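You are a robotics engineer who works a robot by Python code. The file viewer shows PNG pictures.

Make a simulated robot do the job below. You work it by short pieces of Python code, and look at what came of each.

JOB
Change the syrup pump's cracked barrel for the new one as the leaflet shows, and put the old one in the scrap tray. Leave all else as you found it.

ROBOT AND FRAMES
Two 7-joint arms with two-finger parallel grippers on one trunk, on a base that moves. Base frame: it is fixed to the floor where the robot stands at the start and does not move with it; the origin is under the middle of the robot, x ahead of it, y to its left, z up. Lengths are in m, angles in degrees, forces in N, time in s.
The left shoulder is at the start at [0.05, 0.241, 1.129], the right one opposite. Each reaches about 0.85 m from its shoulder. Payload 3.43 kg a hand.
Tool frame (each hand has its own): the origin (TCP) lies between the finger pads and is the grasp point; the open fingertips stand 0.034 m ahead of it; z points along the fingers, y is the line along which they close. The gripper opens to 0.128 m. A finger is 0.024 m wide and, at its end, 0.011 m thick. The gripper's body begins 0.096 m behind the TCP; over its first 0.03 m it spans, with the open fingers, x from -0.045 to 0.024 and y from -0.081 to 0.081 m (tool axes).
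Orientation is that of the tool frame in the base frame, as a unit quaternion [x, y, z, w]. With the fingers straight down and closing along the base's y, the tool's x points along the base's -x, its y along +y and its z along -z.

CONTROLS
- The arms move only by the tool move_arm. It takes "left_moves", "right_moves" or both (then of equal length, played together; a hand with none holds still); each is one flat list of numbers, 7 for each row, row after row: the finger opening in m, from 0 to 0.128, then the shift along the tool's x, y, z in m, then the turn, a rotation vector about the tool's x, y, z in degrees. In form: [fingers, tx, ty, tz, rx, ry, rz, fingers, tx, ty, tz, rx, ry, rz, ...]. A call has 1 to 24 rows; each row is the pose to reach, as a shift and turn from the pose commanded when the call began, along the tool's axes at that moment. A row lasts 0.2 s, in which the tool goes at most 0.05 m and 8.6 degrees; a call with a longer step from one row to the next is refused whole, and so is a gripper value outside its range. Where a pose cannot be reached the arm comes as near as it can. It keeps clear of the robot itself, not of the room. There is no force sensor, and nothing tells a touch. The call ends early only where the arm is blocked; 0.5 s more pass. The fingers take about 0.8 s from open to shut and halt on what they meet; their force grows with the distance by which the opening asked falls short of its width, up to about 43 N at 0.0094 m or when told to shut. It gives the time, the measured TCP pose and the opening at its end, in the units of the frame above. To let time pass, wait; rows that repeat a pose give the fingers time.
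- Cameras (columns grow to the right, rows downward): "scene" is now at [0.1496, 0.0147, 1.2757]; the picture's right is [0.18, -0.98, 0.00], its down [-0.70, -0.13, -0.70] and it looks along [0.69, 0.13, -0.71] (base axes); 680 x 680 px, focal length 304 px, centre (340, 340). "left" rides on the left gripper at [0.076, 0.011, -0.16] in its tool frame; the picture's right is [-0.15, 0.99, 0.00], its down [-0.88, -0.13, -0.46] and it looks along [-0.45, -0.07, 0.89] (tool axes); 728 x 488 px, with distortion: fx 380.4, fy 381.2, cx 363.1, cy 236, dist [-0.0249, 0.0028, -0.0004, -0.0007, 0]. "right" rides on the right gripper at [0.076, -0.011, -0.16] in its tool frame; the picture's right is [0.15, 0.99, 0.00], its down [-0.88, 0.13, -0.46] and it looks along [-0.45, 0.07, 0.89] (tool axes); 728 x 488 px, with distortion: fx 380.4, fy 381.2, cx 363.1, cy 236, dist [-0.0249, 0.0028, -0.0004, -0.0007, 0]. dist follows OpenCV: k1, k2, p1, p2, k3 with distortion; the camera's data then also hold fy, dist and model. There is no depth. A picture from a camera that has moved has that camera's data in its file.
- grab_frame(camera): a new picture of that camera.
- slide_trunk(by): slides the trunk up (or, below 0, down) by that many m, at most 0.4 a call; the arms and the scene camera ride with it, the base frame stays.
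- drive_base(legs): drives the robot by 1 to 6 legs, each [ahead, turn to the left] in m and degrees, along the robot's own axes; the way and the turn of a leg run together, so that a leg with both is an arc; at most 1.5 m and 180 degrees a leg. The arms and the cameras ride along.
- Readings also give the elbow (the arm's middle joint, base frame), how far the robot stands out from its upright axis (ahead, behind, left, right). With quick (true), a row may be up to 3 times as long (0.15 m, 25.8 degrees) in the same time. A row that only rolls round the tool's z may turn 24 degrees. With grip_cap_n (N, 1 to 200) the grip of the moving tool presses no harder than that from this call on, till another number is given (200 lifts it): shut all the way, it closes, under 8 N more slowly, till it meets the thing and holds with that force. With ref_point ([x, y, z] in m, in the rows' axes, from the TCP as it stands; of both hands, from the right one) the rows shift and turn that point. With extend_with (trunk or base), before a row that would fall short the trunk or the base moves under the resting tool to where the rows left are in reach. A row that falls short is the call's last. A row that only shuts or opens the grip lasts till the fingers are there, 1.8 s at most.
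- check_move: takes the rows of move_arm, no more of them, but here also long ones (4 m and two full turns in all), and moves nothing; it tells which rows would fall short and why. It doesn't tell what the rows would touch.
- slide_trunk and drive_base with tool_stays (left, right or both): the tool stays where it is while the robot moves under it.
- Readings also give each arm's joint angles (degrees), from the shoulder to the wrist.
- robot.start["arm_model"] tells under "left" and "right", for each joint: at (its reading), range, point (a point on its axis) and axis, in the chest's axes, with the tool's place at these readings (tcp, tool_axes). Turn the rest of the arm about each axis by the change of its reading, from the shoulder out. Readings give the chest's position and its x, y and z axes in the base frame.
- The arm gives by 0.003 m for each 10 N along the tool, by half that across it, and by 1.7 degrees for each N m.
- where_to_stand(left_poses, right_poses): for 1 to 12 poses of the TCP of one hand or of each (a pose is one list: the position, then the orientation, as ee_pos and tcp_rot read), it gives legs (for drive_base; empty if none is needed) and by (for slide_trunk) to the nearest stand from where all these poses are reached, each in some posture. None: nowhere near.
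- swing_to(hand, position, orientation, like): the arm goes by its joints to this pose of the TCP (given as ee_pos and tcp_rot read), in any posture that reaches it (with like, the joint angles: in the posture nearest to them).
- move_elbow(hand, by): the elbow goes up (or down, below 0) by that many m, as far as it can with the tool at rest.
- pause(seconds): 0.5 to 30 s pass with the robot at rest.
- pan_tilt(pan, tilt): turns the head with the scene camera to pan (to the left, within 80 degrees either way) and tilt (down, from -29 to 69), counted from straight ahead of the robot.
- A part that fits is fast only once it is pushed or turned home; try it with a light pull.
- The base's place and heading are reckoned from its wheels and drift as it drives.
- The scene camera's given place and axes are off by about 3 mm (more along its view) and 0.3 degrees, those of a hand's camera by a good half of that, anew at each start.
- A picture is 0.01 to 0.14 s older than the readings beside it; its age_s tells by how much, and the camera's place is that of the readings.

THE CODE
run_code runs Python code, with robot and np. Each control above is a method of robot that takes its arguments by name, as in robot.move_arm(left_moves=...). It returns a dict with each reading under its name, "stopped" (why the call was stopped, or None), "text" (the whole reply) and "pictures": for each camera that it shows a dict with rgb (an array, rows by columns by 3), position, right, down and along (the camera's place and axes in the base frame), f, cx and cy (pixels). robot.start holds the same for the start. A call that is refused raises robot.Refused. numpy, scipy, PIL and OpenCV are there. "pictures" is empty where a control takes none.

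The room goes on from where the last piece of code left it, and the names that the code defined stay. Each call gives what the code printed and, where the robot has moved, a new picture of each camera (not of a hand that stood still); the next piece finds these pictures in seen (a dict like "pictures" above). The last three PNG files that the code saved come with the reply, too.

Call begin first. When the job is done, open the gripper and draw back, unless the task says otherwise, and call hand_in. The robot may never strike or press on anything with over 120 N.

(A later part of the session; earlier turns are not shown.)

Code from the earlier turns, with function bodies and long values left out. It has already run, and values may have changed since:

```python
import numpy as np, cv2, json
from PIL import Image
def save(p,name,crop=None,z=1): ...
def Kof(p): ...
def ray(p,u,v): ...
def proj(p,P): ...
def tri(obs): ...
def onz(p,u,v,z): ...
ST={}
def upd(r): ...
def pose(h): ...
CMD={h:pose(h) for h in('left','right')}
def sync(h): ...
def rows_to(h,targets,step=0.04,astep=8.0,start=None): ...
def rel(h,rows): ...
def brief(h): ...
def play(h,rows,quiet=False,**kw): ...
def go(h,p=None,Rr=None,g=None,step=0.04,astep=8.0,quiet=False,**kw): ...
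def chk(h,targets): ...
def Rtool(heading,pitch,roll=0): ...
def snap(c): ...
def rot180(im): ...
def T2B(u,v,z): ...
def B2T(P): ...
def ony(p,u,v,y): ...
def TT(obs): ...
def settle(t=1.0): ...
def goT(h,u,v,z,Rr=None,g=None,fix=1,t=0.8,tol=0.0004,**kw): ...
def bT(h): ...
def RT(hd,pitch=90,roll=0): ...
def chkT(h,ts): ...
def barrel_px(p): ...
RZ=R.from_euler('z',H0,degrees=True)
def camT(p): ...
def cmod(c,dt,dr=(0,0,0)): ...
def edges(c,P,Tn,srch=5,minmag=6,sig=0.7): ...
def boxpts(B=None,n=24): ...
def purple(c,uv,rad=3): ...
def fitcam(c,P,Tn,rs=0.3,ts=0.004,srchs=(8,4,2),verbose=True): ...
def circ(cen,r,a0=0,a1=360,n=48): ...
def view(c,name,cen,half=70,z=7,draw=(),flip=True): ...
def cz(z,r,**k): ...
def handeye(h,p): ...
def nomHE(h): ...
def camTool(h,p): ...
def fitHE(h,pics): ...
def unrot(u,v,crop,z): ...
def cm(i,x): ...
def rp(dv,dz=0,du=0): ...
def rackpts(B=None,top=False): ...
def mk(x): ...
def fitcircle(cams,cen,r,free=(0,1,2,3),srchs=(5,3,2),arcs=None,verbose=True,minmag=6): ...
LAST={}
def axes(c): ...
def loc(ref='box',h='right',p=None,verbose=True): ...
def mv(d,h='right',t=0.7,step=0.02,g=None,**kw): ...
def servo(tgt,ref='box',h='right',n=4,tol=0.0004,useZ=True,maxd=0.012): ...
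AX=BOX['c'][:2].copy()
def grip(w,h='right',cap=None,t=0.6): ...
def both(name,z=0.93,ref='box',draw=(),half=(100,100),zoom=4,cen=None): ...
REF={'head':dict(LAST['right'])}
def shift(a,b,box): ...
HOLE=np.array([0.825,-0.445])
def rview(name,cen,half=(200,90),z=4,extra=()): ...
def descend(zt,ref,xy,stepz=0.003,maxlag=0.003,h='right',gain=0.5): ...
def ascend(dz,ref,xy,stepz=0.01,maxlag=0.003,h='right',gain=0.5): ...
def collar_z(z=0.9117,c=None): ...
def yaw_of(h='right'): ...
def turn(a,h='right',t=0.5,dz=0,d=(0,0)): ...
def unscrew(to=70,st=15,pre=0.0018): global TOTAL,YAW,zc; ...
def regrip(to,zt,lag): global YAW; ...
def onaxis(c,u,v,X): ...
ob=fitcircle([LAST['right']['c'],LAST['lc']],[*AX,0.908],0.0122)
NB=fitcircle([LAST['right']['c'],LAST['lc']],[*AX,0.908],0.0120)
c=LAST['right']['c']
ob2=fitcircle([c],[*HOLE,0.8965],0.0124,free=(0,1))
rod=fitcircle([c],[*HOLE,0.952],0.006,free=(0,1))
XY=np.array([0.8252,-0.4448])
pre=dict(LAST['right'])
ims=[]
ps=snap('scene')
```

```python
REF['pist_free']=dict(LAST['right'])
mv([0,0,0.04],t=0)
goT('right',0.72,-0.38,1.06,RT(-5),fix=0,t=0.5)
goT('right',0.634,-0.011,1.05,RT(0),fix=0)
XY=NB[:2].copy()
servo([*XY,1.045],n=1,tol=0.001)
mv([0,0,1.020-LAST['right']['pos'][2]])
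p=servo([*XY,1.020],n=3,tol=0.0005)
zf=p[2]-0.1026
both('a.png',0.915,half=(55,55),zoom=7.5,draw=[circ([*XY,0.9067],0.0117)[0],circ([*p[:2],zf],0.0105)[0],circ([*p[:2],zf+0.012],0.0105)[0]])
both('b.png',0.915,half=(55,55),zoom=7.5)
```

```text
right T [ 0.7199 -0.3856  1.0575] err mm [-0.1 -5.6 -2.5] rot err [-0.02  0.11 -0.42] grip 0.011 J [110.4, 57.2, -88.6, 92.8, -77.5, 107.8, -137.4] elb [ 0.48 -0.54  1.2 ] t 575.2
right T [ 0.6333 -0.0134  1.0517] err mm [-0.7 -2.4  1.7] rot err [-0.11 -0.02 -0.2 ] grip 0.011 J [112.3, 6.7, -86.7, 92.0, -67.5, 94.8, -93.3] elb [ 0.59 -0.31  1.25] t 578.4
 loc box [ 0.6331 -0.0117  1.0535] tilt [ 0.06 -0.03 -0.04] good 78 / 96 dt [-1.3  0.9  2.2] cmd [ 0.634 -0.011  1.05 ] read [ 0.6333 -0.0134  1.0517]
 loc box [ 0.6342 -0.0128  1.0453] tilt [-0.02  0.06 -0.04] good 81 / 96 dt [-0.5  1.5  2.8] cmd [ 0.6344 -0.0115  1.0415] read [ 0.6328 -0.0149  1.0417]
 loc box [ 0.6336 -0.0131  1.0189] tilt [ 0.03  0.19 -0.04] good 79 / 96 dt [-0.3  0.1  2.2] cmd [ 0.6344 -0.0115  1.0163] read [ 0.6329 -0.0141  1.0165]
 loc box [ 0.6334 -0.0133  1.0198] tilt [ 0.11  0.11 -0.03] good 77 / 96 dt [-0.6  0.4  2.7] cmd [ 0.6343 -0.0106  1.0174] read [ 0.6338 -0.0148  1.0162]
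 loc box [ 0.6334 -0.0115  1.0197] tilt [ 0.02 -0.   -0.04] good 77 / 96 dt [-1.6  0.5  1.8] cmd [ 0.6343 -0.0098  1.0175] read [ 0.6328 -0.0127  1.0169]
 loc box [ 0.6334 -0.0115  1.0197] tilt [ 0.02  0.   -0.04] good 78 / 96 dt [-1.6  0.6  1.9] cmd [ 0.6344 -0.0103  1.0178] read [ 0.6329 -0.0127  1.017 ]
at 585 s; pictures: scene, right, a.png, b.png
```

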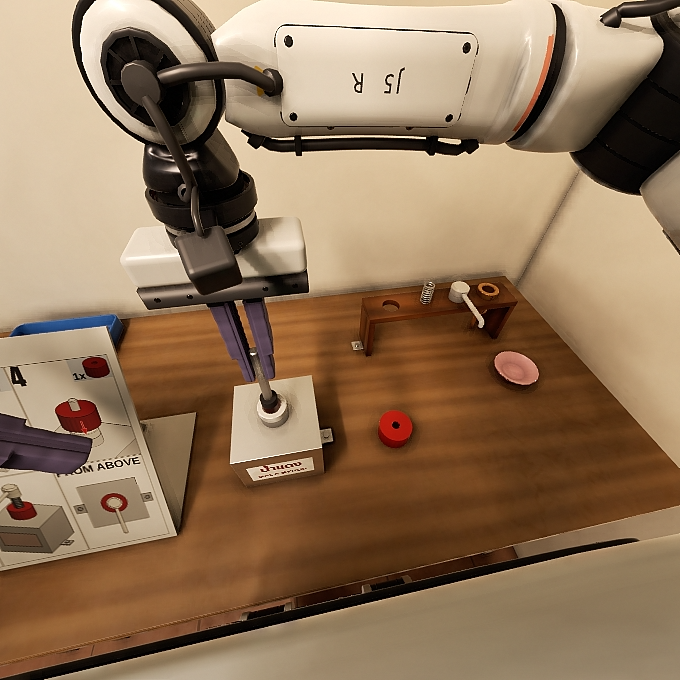

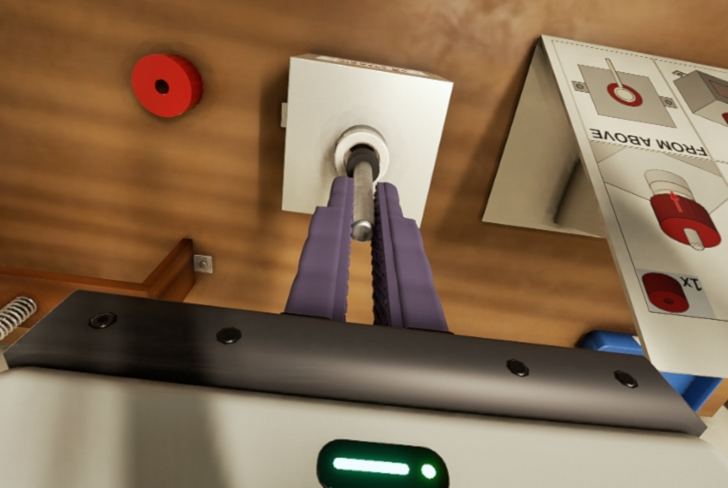

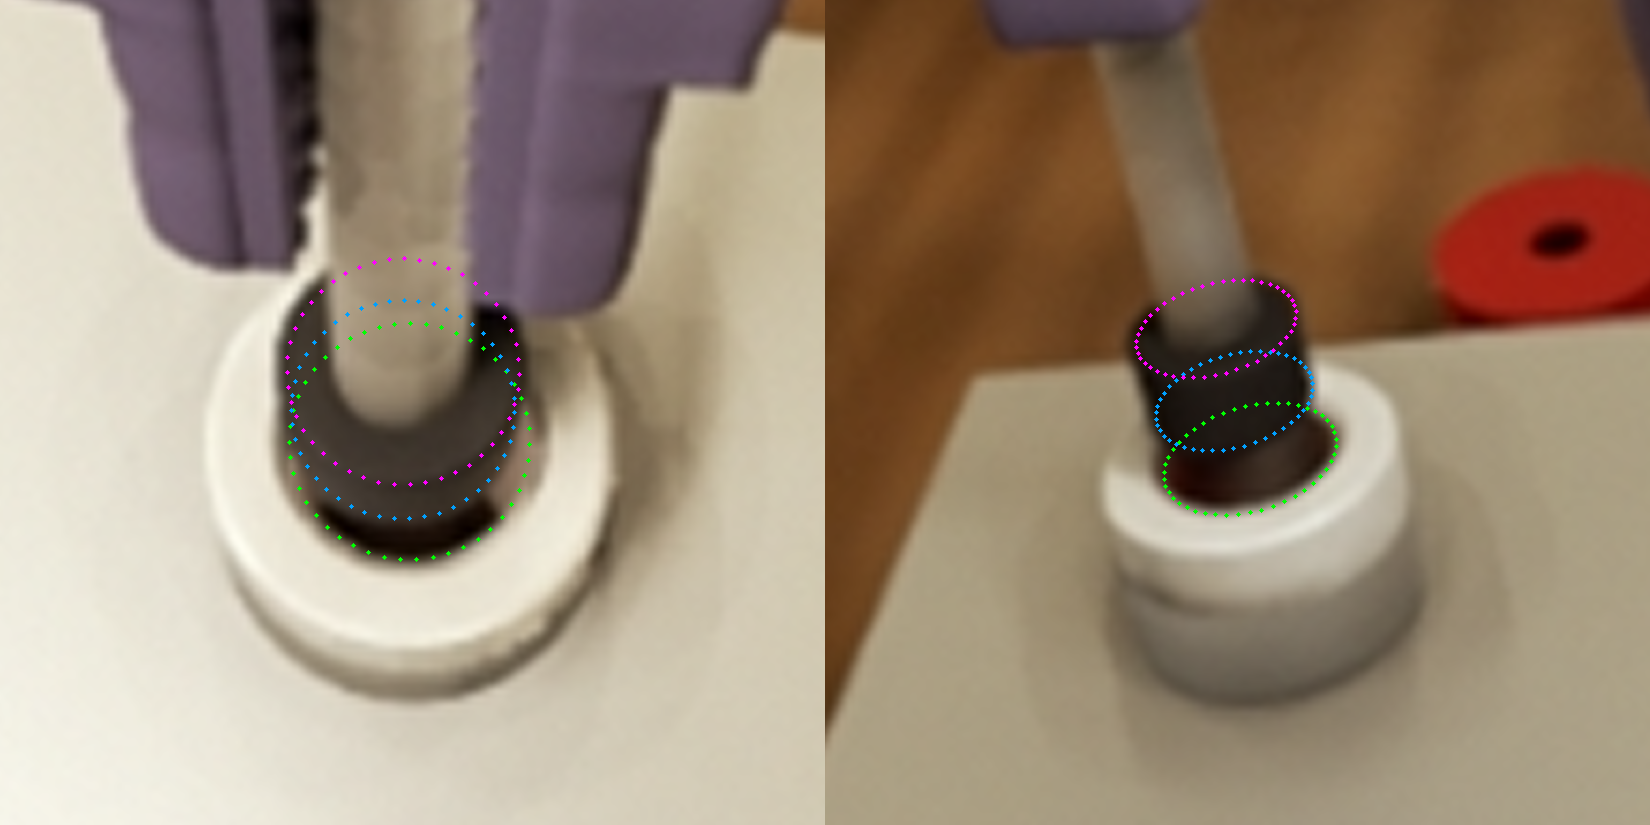

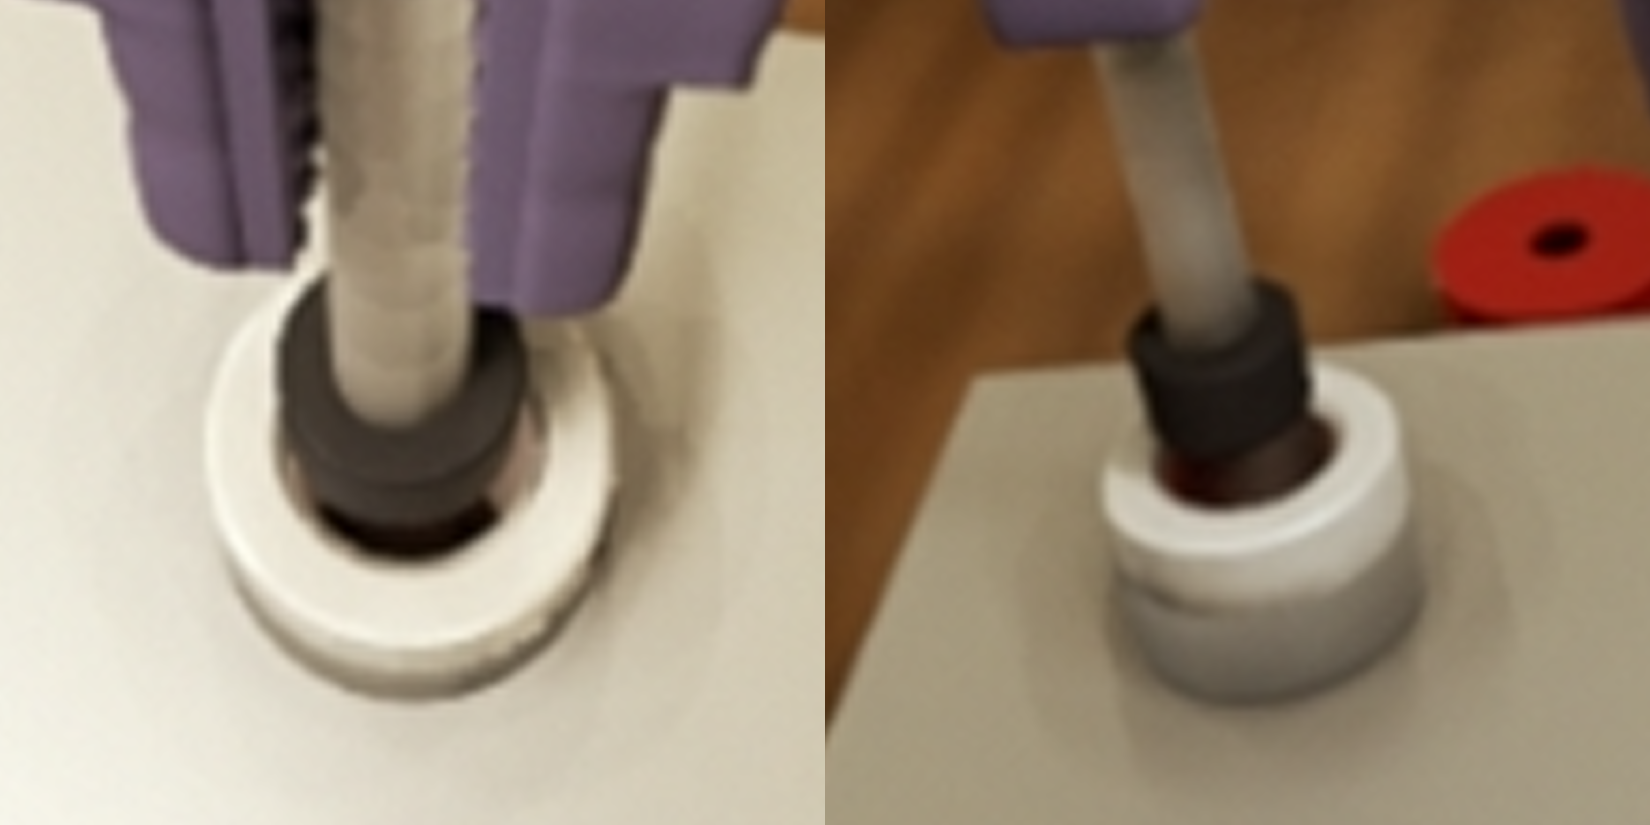

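```python
XY=np.array([0.6335,-0.0124])
mv([0,-0.0005,-0.004]);loc()
ok=descend(1.000,'box',XY,stepz=0.003,maxlag=0.0028,gain=0.35)
both('b.png',0.915,half=(55,55),zoom=7.5)
if ok: ok=descend(0.966,'box',XY,stepz=0.007,maxlag=0.003,gain=0.35)
if ok: ok=descend(0.957,'box',XY,stepz=0.002,maxlag=0.0028,gain=0.3)
print(shift(REF['pist']['c']['rgb'],LAST['right']['c']['rgb'],(350,205,376,245)),ST['right_grip_width'])
both('a.png',0.92,half=(70,70),zoom=6)
```

```text
loc box [ 0.6344 -0.0127  1.0155] tilt [-0.01  0.04 -0.07] good 80 / 96 dt [-1.   0.9  1.1] cmd [ 0.6344 -0.0108  1.0138] read [ 0.6346 -0.0146  1.0125]
 loc box [ 0.6344 -0.0128  1.0125] tilt [ 0.04  0.03 -0.06] good 77 / 96 dt [-1.5  1.3  2.8] cmd [ 0.6341 -0.0107  1.0108] read [ 0.6351 -0.0153  1.0113]
   lag mm -0.0
 loc box [ 0.6335 -0.0124  1.0092] tilt [-0.06  0.04 -0.1 ] good 79 / 96 dt [-0.2  2.1  2.6] cmd [ 0.6338 -0.0106  1.0078] read [ 0.6347 -0.015   1.0064]
   lag mm -0.2
 loc box [ 0.6338 -0.0113  1.0059] tilt [-0.03 -0.02 -0.02] good 77 / 96 dt [0.1 0.1 3.9] cmd [ 0.6338 -0.0106  1.0048] read [ 0.6334 -0.0132  1.0034]
   lag mm -0.6
 loc box [ 0.6328 -0.012   1.003 ] tilt [ 0.02  0.08 -0.02] good 76 / 96 dt [-1.1  0.1  2.5] cmd [ 0.6337 -0.011   1.0018] read [ 0.633  -0.0133  0.9982]
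   lag mm -0.5
 loc box [ 0.6332 -0.0121  1.0002] tilt [ 0.08  0.09 -0.02] good 77 / 96 dt [-0.2 -0.7  2.4] cmd [ 0.6339 -0.0111  0.9988] read [ 0.6333 -0.0136  0.9973]
   lag mm -0.3
 loc box [ 0.6332 -0.0121  1.0002] tilt [ 0.09  0.08 -0.02] good 77 / 96 dt [-0.3 -0.8  2.4] cmd [ 0.634  -0.0112  0.9983] read [ 0.6333 -0.0136  0.9973]
   lag mm 0.2
 loc box [ 0.6331 -0.0132  0.9925] tilt [ 0.05  0.1  -0.02] good 79 / 96 dt [-0.   1.2  2.6] cmd [ 0.6341 -0.0113  0.9913] read [ 0.6332 -0.0144  0.9887]
   lag mm -0.8
 loc box [ 0.6336 -0.0123  0.9861] tilt [ 0.02  0.08 -0.06] good 77 / 96 dt [ 0.2 -0.4  1.9] cmd [ 0.6343 -0.0111  0.9843] read [ 0.6337 -0.0141  0.9824]
   lag mm -0.1
 loc box [ 0.6339 -0.0123  0.9785] tilt [ 0.11  0.02 -0.05] good 77 / 96 dt [-0.7  0.5  2.4] cmd [ 0.6342 -0.0111  0.9773] read [ 0.6337 -0.014   0.9745]
   lag mm -0.7
 loc box [ 0.6341 -0.0121  0.9716] tilt [ 0.05  0.05 -0.05] good 77 / 96 dt [-0.6  0.5  3.8] cmd [ 0.6341 -0.0111  0.9703] read [ 0.6343 -0.0139  0.9692]
   lag mm -0.6
 loc box [ 0.6331 -0.0118  0.9658] tilt [-0.05  0.01 -0.07] good 77 / 96 dt [-1.   0.6  2.8] cmd [ 0.6339 -0.0112  0.9641] read [ 0.6328 -0.0148  0.9629]
   lag mm -0.2
 loc box [ 0.633  -0.0128  0.9636] tilt [-0.06  0.02 -0.08] good 76 / 96 dt [-1.2  1.4  1.9] cmd [ 0.634  -0.0114  0.9621] read [ 0.6338 -0.0146  0.9612]
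   lag mm -0.2
 loc box [ 0.6341 -0.0132  0.9613] tilt [ 0.05  0.06 -0.09] good 76 / 96 dt [-0.5  0.1  2. ] cmd [ 0.6342 -0.0113  0.9601] read [ 0.6345 -0.0146  0.9588]
   lag mm -0.4
 loc box [ 0.634  -0.0131  0.9601] tilt [ 0.04 -0.01 -0.08] good 77 / 96 dt [-0.9  1.6  2.5] cmd [ 0.634  -0.011   0.9581] read [ 0.6336 -0.015   0.957 ]
   lag mm 0.3
 loc box [ 0.6341 -0.0126  0.9601] tilt [-0.15  0.01 -0.1 ] good 77 / 96 dt [-1.1  0.2  2.4] cmd [ 0.6339 -0.0108  0.9561] read [ 0.6338 -0.0146  0.9569]
   lag mm 2.4
 loc box [ 0.6341 -0.0124  0.9601] tilt [-0.19  0.02 -0.11] good 77 / 96 dt [-1.2  0.2  2.3] cmd [ 0.6337 -0.0107  0.9553] read [ 0.6347 -0.0143  0.9566]
   lag mm 3.1
   HELD UP
(array([1. , 1.5]), 0.78) 0.011
at 605 s; pictures: scene, right, b.png, a.png
```

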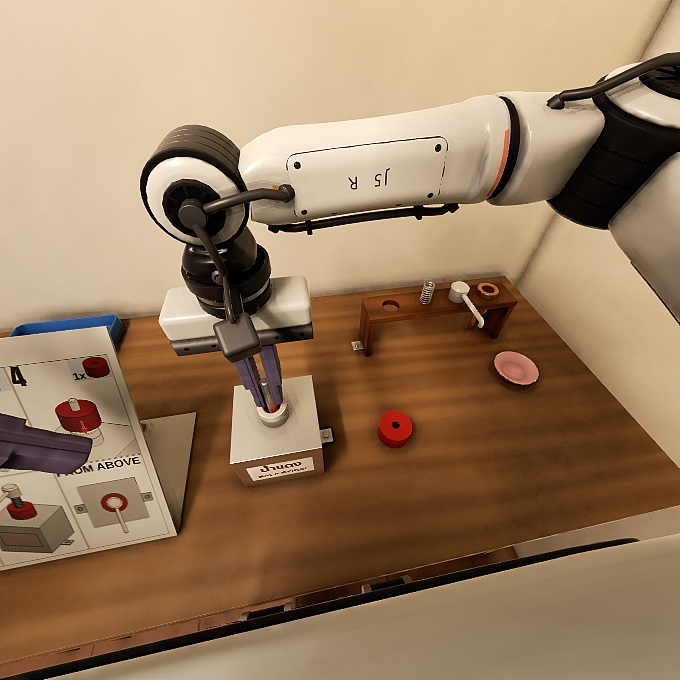

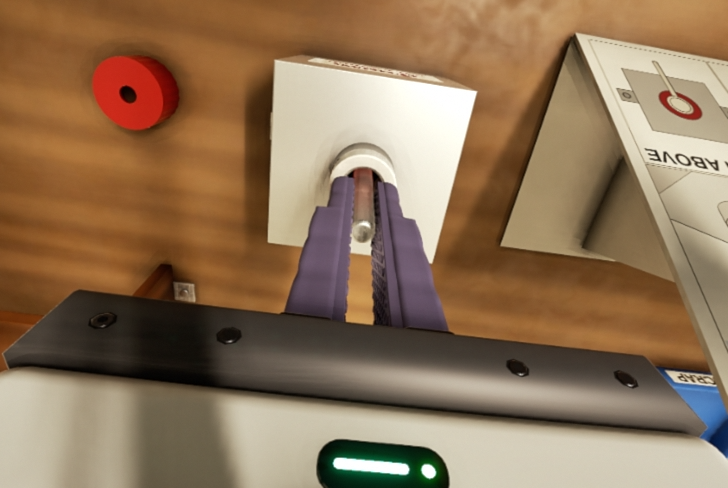

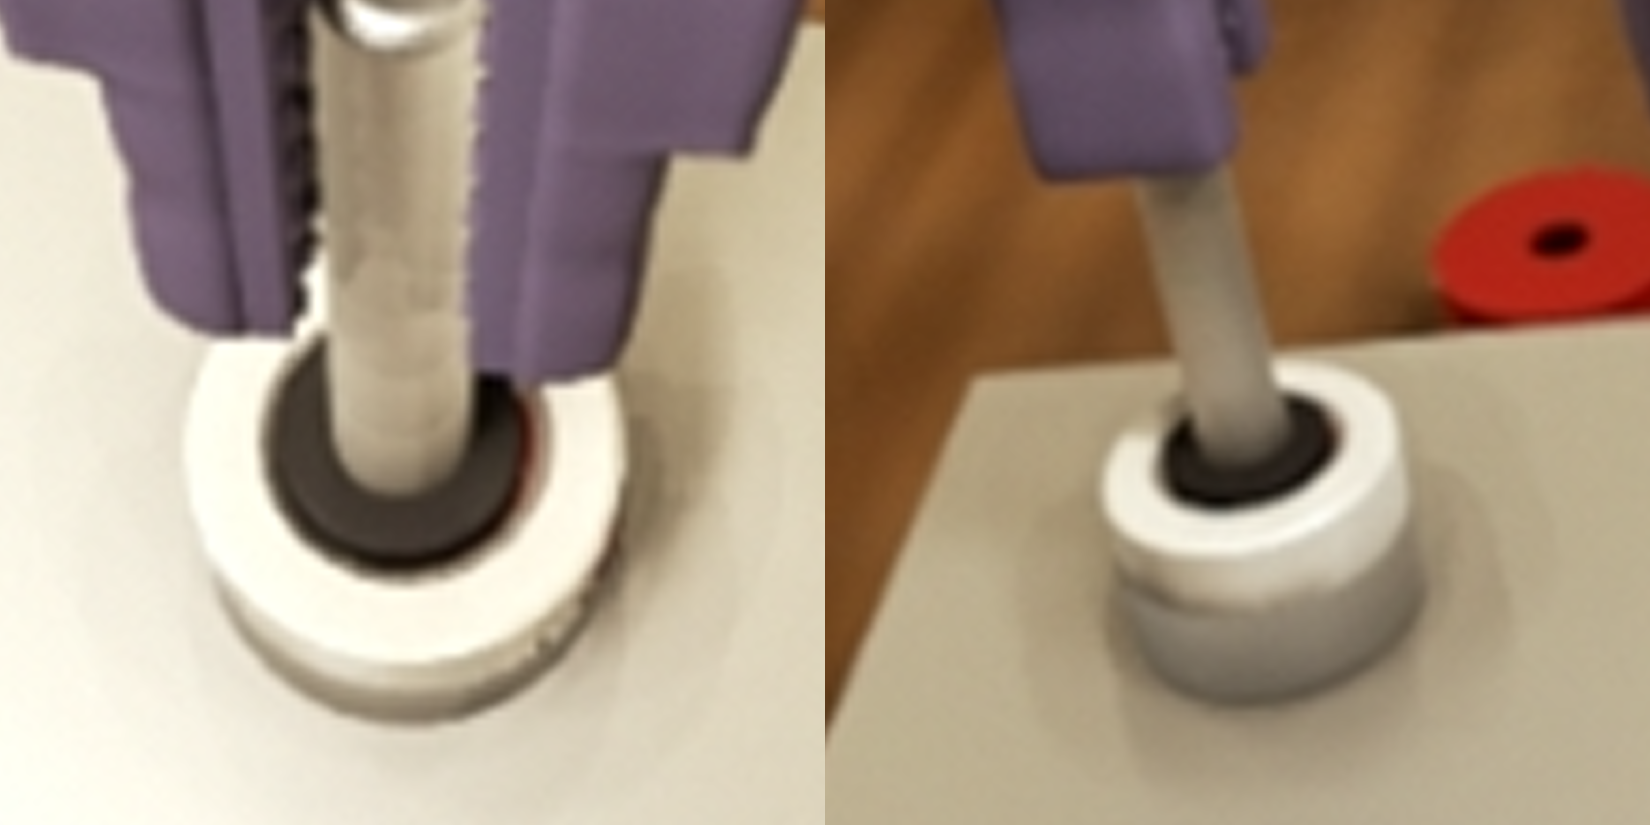

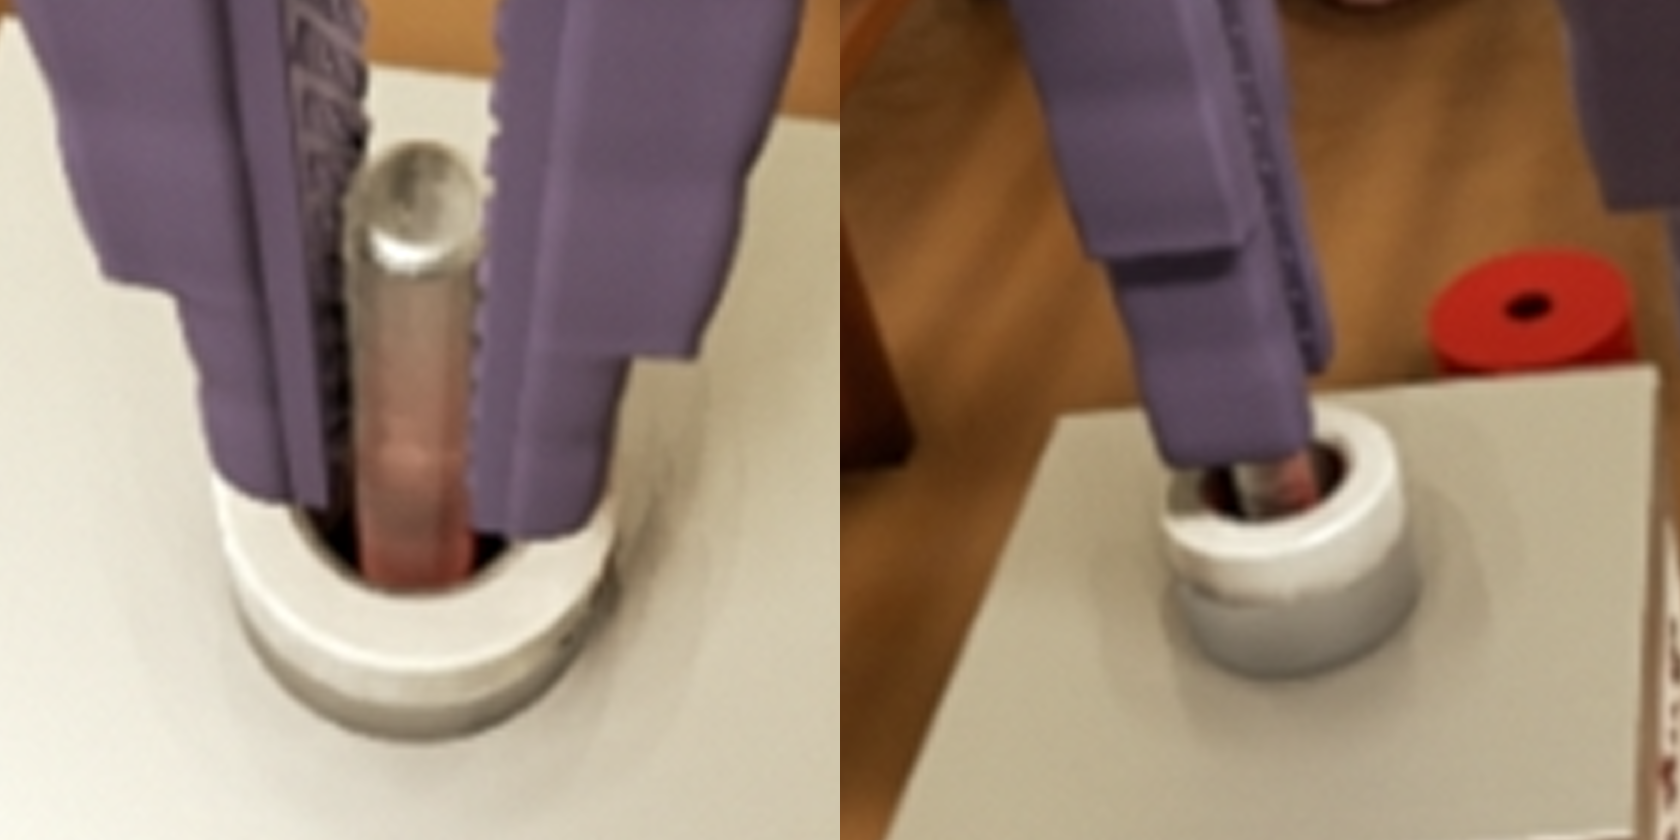

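```python
mv([0,0,0.003]);loc();grip(0.034);loc()
mv([0,0,0.07]);loc()
both('a.png',0.935,half=(60,60),zoom=7,draw=[cz(0.9082,0.02),cz(0.9645,0.006)])
ROD=fitcircle([LAST['right']['c'],LAST['lc']],[*AX,0.9635],0.006,free=(0,1,2))
print('before',fitcircle([REF['nospring']['c'],REF['nospring_l']],[*AX,0.9635],0.006,free=(0,1,2)))
goT('right',0.62,-0.20,1.03,fix=0,t=0.5,g=0.075)
goT('right',0.62,-0.20,0.88,fix=0)
print(REF['collar_open']['read'],REF['collar_open']['cmd'])
def tooltop(p,z,r,h='right',x0=(0,0),free=(0,1,2),**k):
    return fitcircle([camTool(h,p)],[x0[0],x0[1],z],r,free=free,**k)
print('in-hand refs');tooltop(REF['collar_table']['p'],0.0096,0.0268);tooltop(REF['collar_open']['p'],0.0086,0.0268)
p=snap('right');x=tooltop(p,0.0086+0.063,0.0268,srchs=(8,4,2))
view(camTool('right',p),'b.png',x[:3],(80,80),5,[circ(x[:3],x[3])[0]])
```

```text
loc box [ 0.633  -0.0126  0.9602] tilt [ 0.09  0.04 -0.05] good 78 / 96 dt [-1.   1.9  2.3] cmd [ 0.6337 -0.0107  0.9583] read [ 0.6332 -0.0137  0.9559]
 grip 0.0341
 loc box [ 0.6329 -0.0125  0.9602] tilt [ 0.1   0.05 -0.03] good 73 / 96 dt [-1.   1.9  2.3] cmd [ 0.6337 -0.0107  0.9583] read [ 0.6332 -0.0137  0.9559]
 loc box [ 0.6327 -0.0135  1.0295] tilt [ 0.07  0.05 -0.07] good 80 / 96 dt [-0.2  1.2  2.7] cmd [ 0.6337 -0.0107  1.0283] read [ 0.6333 -0.0142  1.0259]
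circle [ 0.6337 -0.0125  0.9635  0.006 ] med 0.24 n 80
circle [ 0.6346 -0.0123  0.9635  0.006 ] med 0.24 n 95
before [ 0.63456745 -0.01232147  0.96346219  0.006     ]
right T [ 0.6167 -0.2047  1.0257] err mm [-3.3 -4.7 -4.3] rot err [ 0.07  0.25 -0.2 ] grip 0.0751 J [109.0, 43.2, -86.1, 119.4, -69.3, 97.6, -102.2] elb [ 0.54 -0.49  1.21] t 611.7
right T [ 0.6235 -0.2034  0.8784] err mm [ 3.5 -3.4 -1.6] rot err [ 0.07  0.25 -0.2 ] grip 0.0751 J [95.0, 43.6, -99.4, 123.4, -90.0, 83.0, -100.7] elb [ 0.54 -0.49  1.15] t 613.7
[ 0.6198 -0.2021  0.8147] [ 0.62  -0.2    0.817]
in-hand refs
circle [0.0006 0.     0.0087 0.0268] med 0.09 n 40
circle [0.0007 0.     0.0066 0.0268] med 0.1 n 47
circle [0.0032 0.0016 0.0695 0.0268] med 0.1 n 46
at 614 s; pictures: scene, right, a.png, b.png
```

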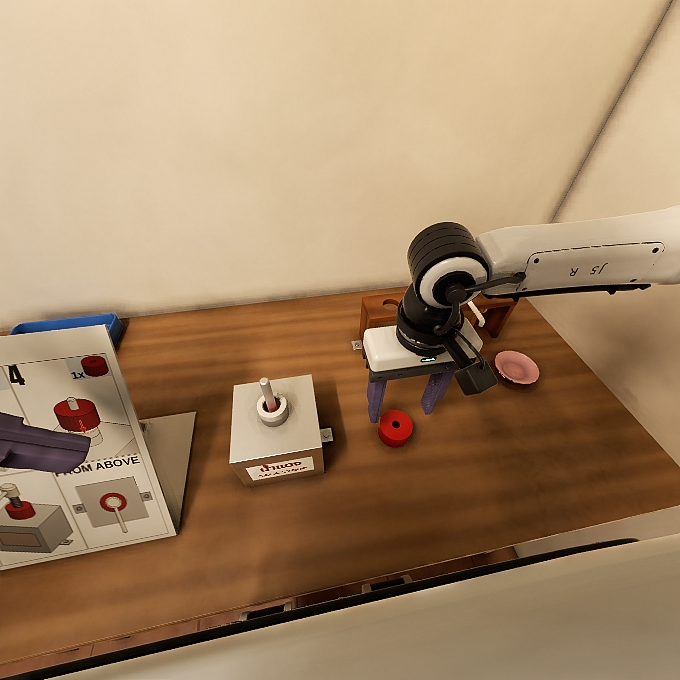

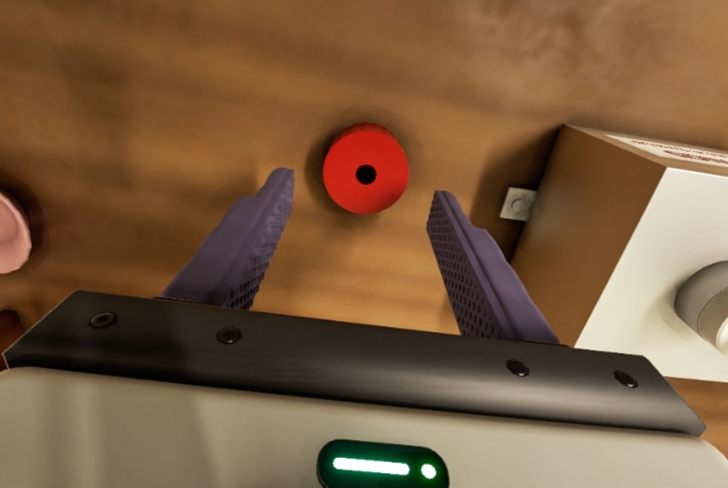

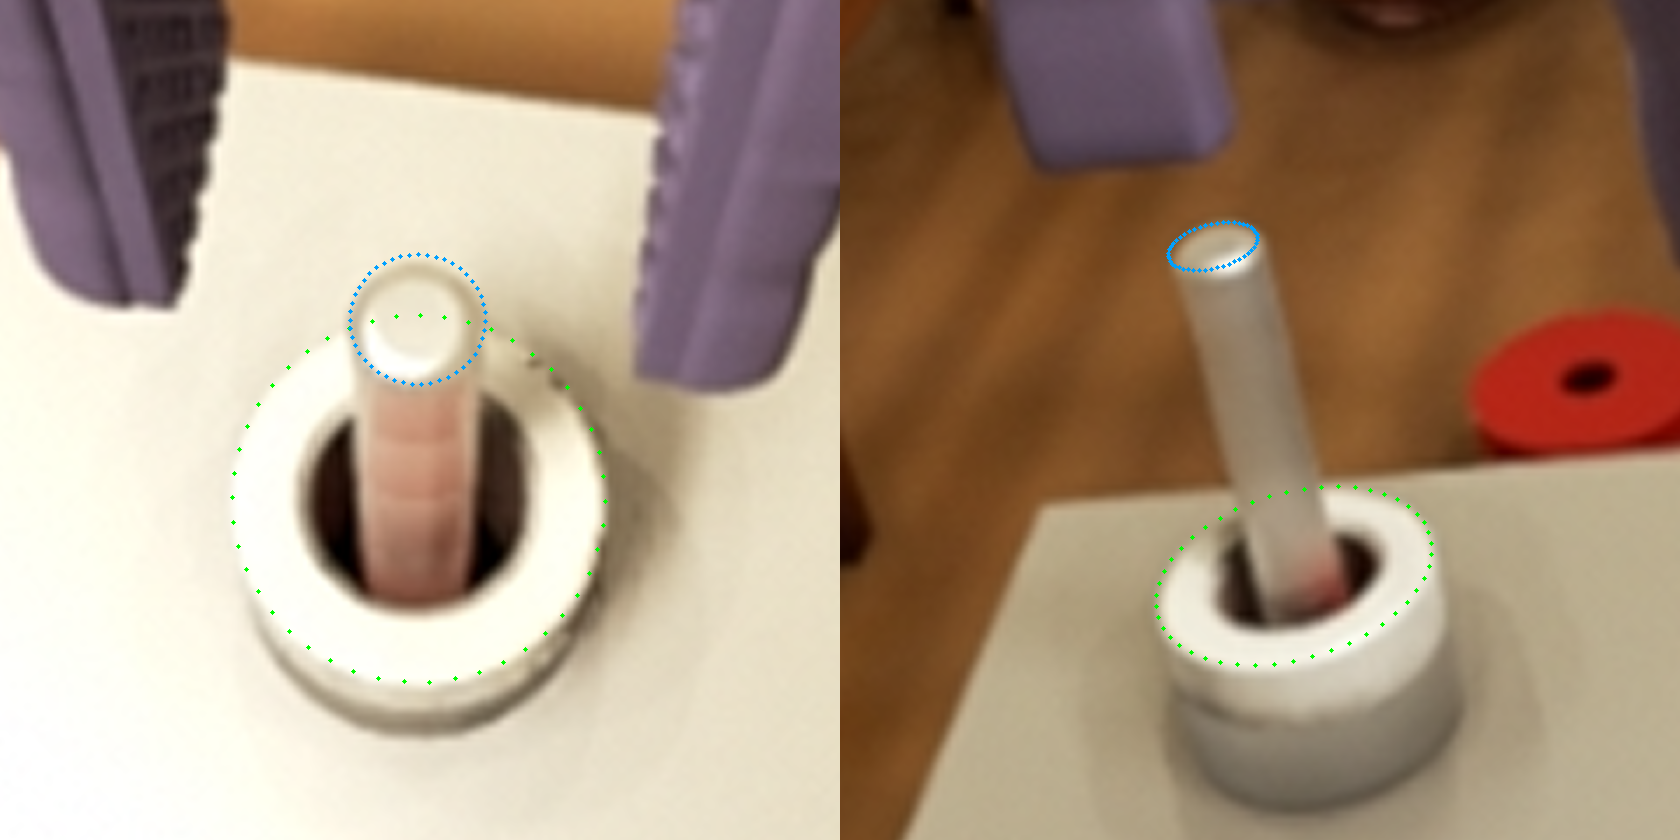

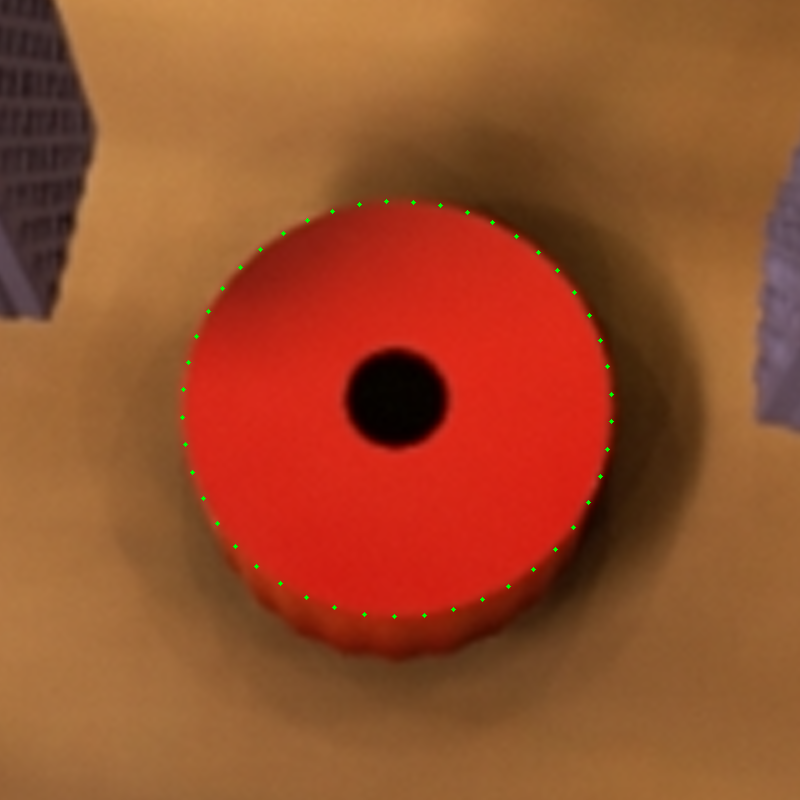

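```python
def toolservo(x,tgt,r,n=4,tol=0.0004,**k):
    tgt=np.array(tgt)
    for i in range(n):
        e=x[:3]-tgt
        if i>0 and np.linalg.norm(e[:2])<tol and abs(e[2])<2*tol:break
        d=RZ.inv().apply(CMD['right'][1].apply(e))
        mv(d*(1 if i==0 else 0.8));x=tooltop(snap('right'),tgt[2],r,x0=tgt[:2],srchs=(7,4,2),**k)
    return x
mv([-0.0028,0.0016,-0.05]);x=tooltop(snap('right'),0.0195,0.0268,srchs=(8,4,2))
x=toolservo(x,[0.0004,0,0.0087],0.0268)
grip(0.0,cap=43,t=0.8);p=snap('right');x=tooltop(p,0.0087,0.0268)
print('ref first grip');tooltop(REF['collar']['c'],0.0087,0.0268);tooltop(REF['collar_free']['c'],0.0087,0.0268)
mv([0,0,0.03],t=0)
goT('right',0.62,-0.20,1.03,fix=0,t=0.5)
goT('right',0.634,-0.011,1.03,fix=0)
servo([*ROD[:2],1.03],n=2,tol=0.0008)
x=tooltop(LAST['right']['c'],0.0087,0.0268)
both('a.png',0.97,half=(80,80),zoom=5)
```

```text
circle [-0.0012  0.0004  0.0183  0.0268] med 0.09 n 47
circle [0.0005 0.001  0.0085 0.0268] med 0.11 n 47
circle [-0.0004 -0.0002  0.0096  0.0268] med 0.12 n 47
circle [ 0.0008 -0.001   0.0083  0.0268] med 0.1 n 47
circle [-0.0002 -0.0011  0.0095  0.0268] med 0.12 n 48
 grip 0.0527
circle [-0.0003  0.0001  0.0096  0.0268] med 0.17 n 39
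ref first grip
circle [0.0001 0.0001 0.009  0.0268] med 0.17 n 39
circle [0.0007 0.0002 0.0086 0.0268] med 0.13 n 40
right T [ 0.6197 -0.203   1.0287] err mm [-0.3 -3.  -1.3] rot err [ 0.07  0.25 -0.2 ] grip 0.0527 J [109.7, 42.7, -86.5, 118.4, -68.9, 97.6, -102.6] elb [ 0.54 -0.49  1.22] t 624.9
right T [ 0.6324 -0.0149  1.0263] err mm [-1.6 -3.9 -3.7] rot err [ 0.07  0.25 -0.2 ] grip 0.0527 J [110.4, 7.4, -88.3, 94.4, -69.3, 92.5, -92.3] elb [ 0.6  -0.32  1.24] t 627.1
 loc box [ 0.6321 -0.0129  1.0305] tilt [ 0.13  0.14 -0.08] good 69 / 96 dt [-0.5  0.7  2.2] cmd [ 0.634 -0.011  1.03 ] read [ 0.6324 -0.0149  1.0263]
 loc box [ 0.6342 -0.0121  1.0303] tilt [ 0.07  0.12 -0.08] good 68 / 96 dt [-0.6  1.3  1.6] cmd [ 0.6356 -0.0106  1.0295] read [ 0.6339 -0.0137  1.0276]
circle [-0.0005  0.0002  0.01    0.0268] med 0.13 n 39
at 628 s; pictures: scene, right, a.png
```

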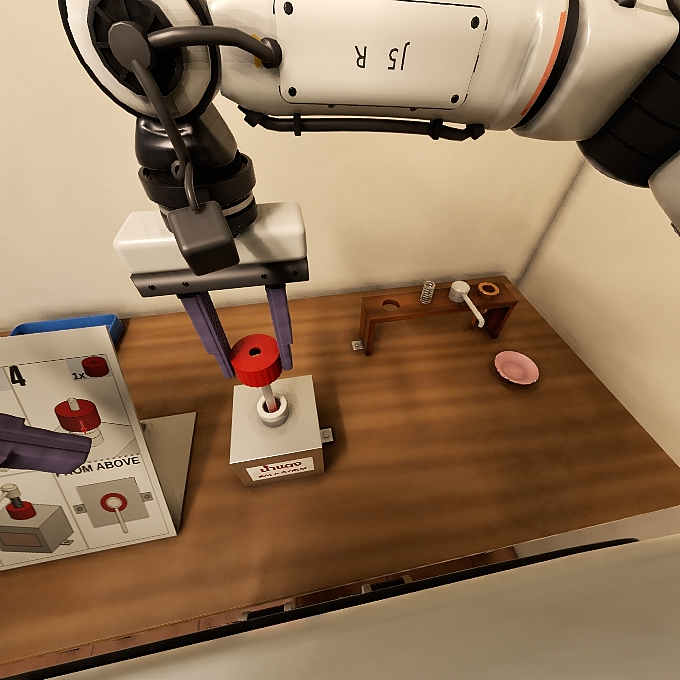

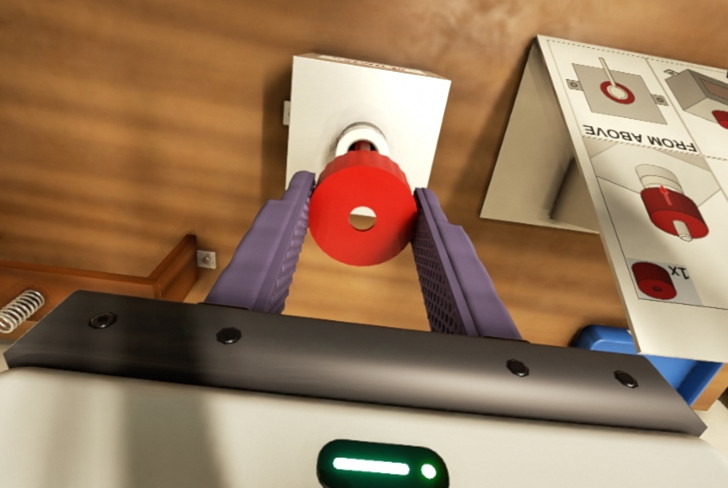

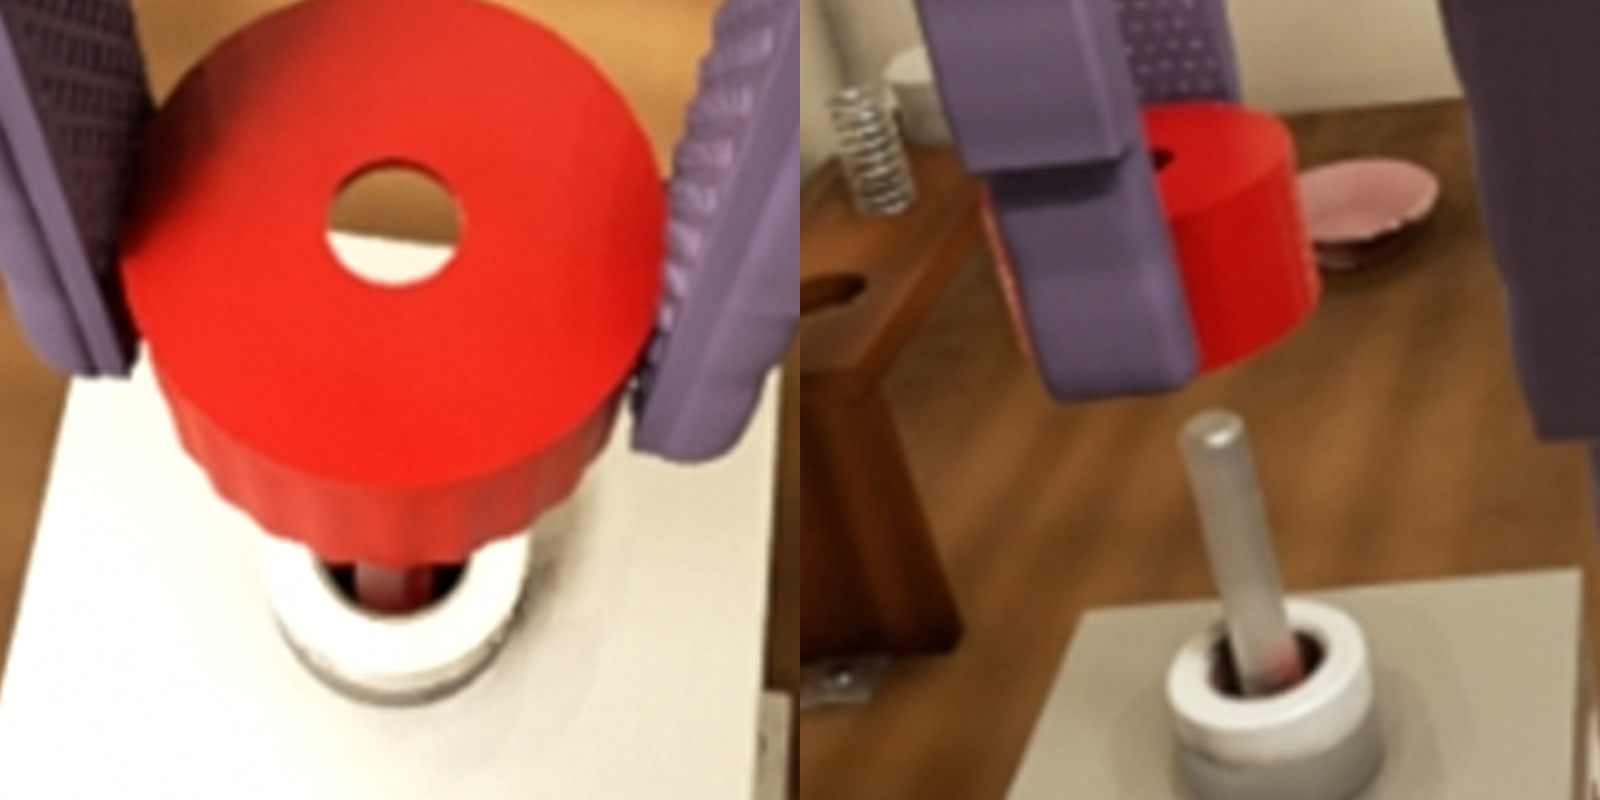

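```python
XY=ROD[:2]+[-0.0002,-0.0001]
mv([-0.0005,-0.0003,0.984-LAST['right']['pos'][2]])
p=servo([*XY,0.983],n=4,tol=0.0004)
ims=[view(LAST['right']['c'],None,(363,210),(35,35),8)]
ok=descend(0.975,'box',XY,stepz=0.002,maxlag=0.0025,gain=0.35)
ims.append(view(LAST['right']['c'],None,(363,210),(35,35),8))
if ok: ok=descend(0.966,'box',XY,stepz=0.003,maxlag=0.0025,gain=0.35)
ims.append(view(LAST['right']['c'],None,(363,210),(35,35),8))
Image.fromarray(np.hstack(ims)).save('b.png')
both('a.png',0.93,half=(80,80),zoom=5)
```

```text
loc box [ 0.637  -0.0125  0.9833] tilt [ 0.17  0.21 -0.07] good 58 / 96 dt [-0.7  0.7  2.1] cmd [ 0.6351 -0.0109  0.9832] read [ 0.6365 -0.0141  0.9806]
 loc box [ 0.633  -0.0127  0.9832] tilt [ 0.1   0.2  -0.09] good 61 / 96 dt [-0.6  1.   3.1] cmd [ 0.6315 -0.011   0.9829] read [ 0.6334 -0.0142  0.9801]
 loc box [ 0.6332 -0.0119  0.983 ] tilt [ 0.19  0.17 -0.1 ] good 59 / 96 dt [-0.2  1.3  2.3] cmd [ 0.6319 -0.0109  0.9827] read [ 0.6336 -0.013   0.979 ]
 loc box [ 0.6325 -0.0122  0.9829] tilt [ 0.07  0.12 -0.09] good 59 / 96 dt [-0.6  1.3  3.6] cmd [ 0.6321 -0.0115  0.9828] read [ 0.6322 -0.0143  0.9799]
 loc box [ 0.6322 -0.0131  0.9838] tilt [ 0.07  0.11 -0.1 ] good 59 / 96 dt [-0.6  0.8  1.7] cmd [ 0.6329 -0.0118  0.9828] read [ 0.6337 -0.0152  0.9811]
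 loc box [ 0.6332 -0.0132  0.9809] tilt [ 0.08  0.18 -0.09] good 58 / 96 dt [0.  0.8 2.1] cmd [ 0.6333 -0.0116  0.9808] read [ 0.6341 -0.0163  0.9775]
   lag mm -0.8
 loc box [ 0.6332 -0.0126  0.9796] tilt [ 0.29  0.06 -0.11] good 57 / 96 dt [-0.9  0.2  2.4] cmd [ 0.6334 -0.0114  0.9788] read [ 0.6335 -0.0136  0.9754]
   lag mm -0.1
 loc box [ 0.6331 -0.0132  0.9777] tilt [ 0.09  0.14 -0.05] good 59 / 96 dt [0.5 1.4 2.4] cmd [ 0.6335 -0.0114  0.9768] read [ 0.6328 -0.0152  0.9749]
   lag mm -0.1
 loc box [ 0.634  -0.0126  0.9762] tilt [ 0.2   0.25 -0.06] good 57 / 96 dt [-0.   1.6  1.7] cmd [ 0.6336 -0.0112  0.9748] read [ 0.6349 -0.0139  0.9737]
   lag mm 0.4
 loc box [ 0.6339 -0.0124  0.9749] tilt [ 0.1   0.22 -0.07] good 57 / 96 dt [-0.9  1.3  2. ] cmd [ 0.6335 -0.0112  0.9741] read [ 0.6344 -0.0143  0.9718]
   lag mm -0.1
 loc box [ 0.634  -0.0122  0.9723] tilt [ 0.05  0.2  -0.09] good 59 / 96 dt [-0.1  1.2  2.5] cmd [ 0.6333 -0.0113  0.9711] read [ 0.6341 -0.015   0.9699]
   lag mm 0.4
 loc box [ 0.6334 -0.0122  0.9698] tilt [ 0.11  0.18 -0.07] good 59 / 96 dt [-0.   1.9  3.2] cmd [ 0.6331 -0.0114  0.9681] read [ 0.6337 -0.0153  0.966 ]
   lag mm 0.9
 loc box [ 0.6336 -0.0123  0.9673] tilt [ 0.16  0.21 -0.09] good 59 / 96 dt [-1.2  1.6  3.4] cmd [ 0.6331 -0.0115  0.9651] read [ 0.6335 -0.014   0.965 ]
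   lag mm 1.3
at 645 s; pictures: scene, right, b.png, a.png
```

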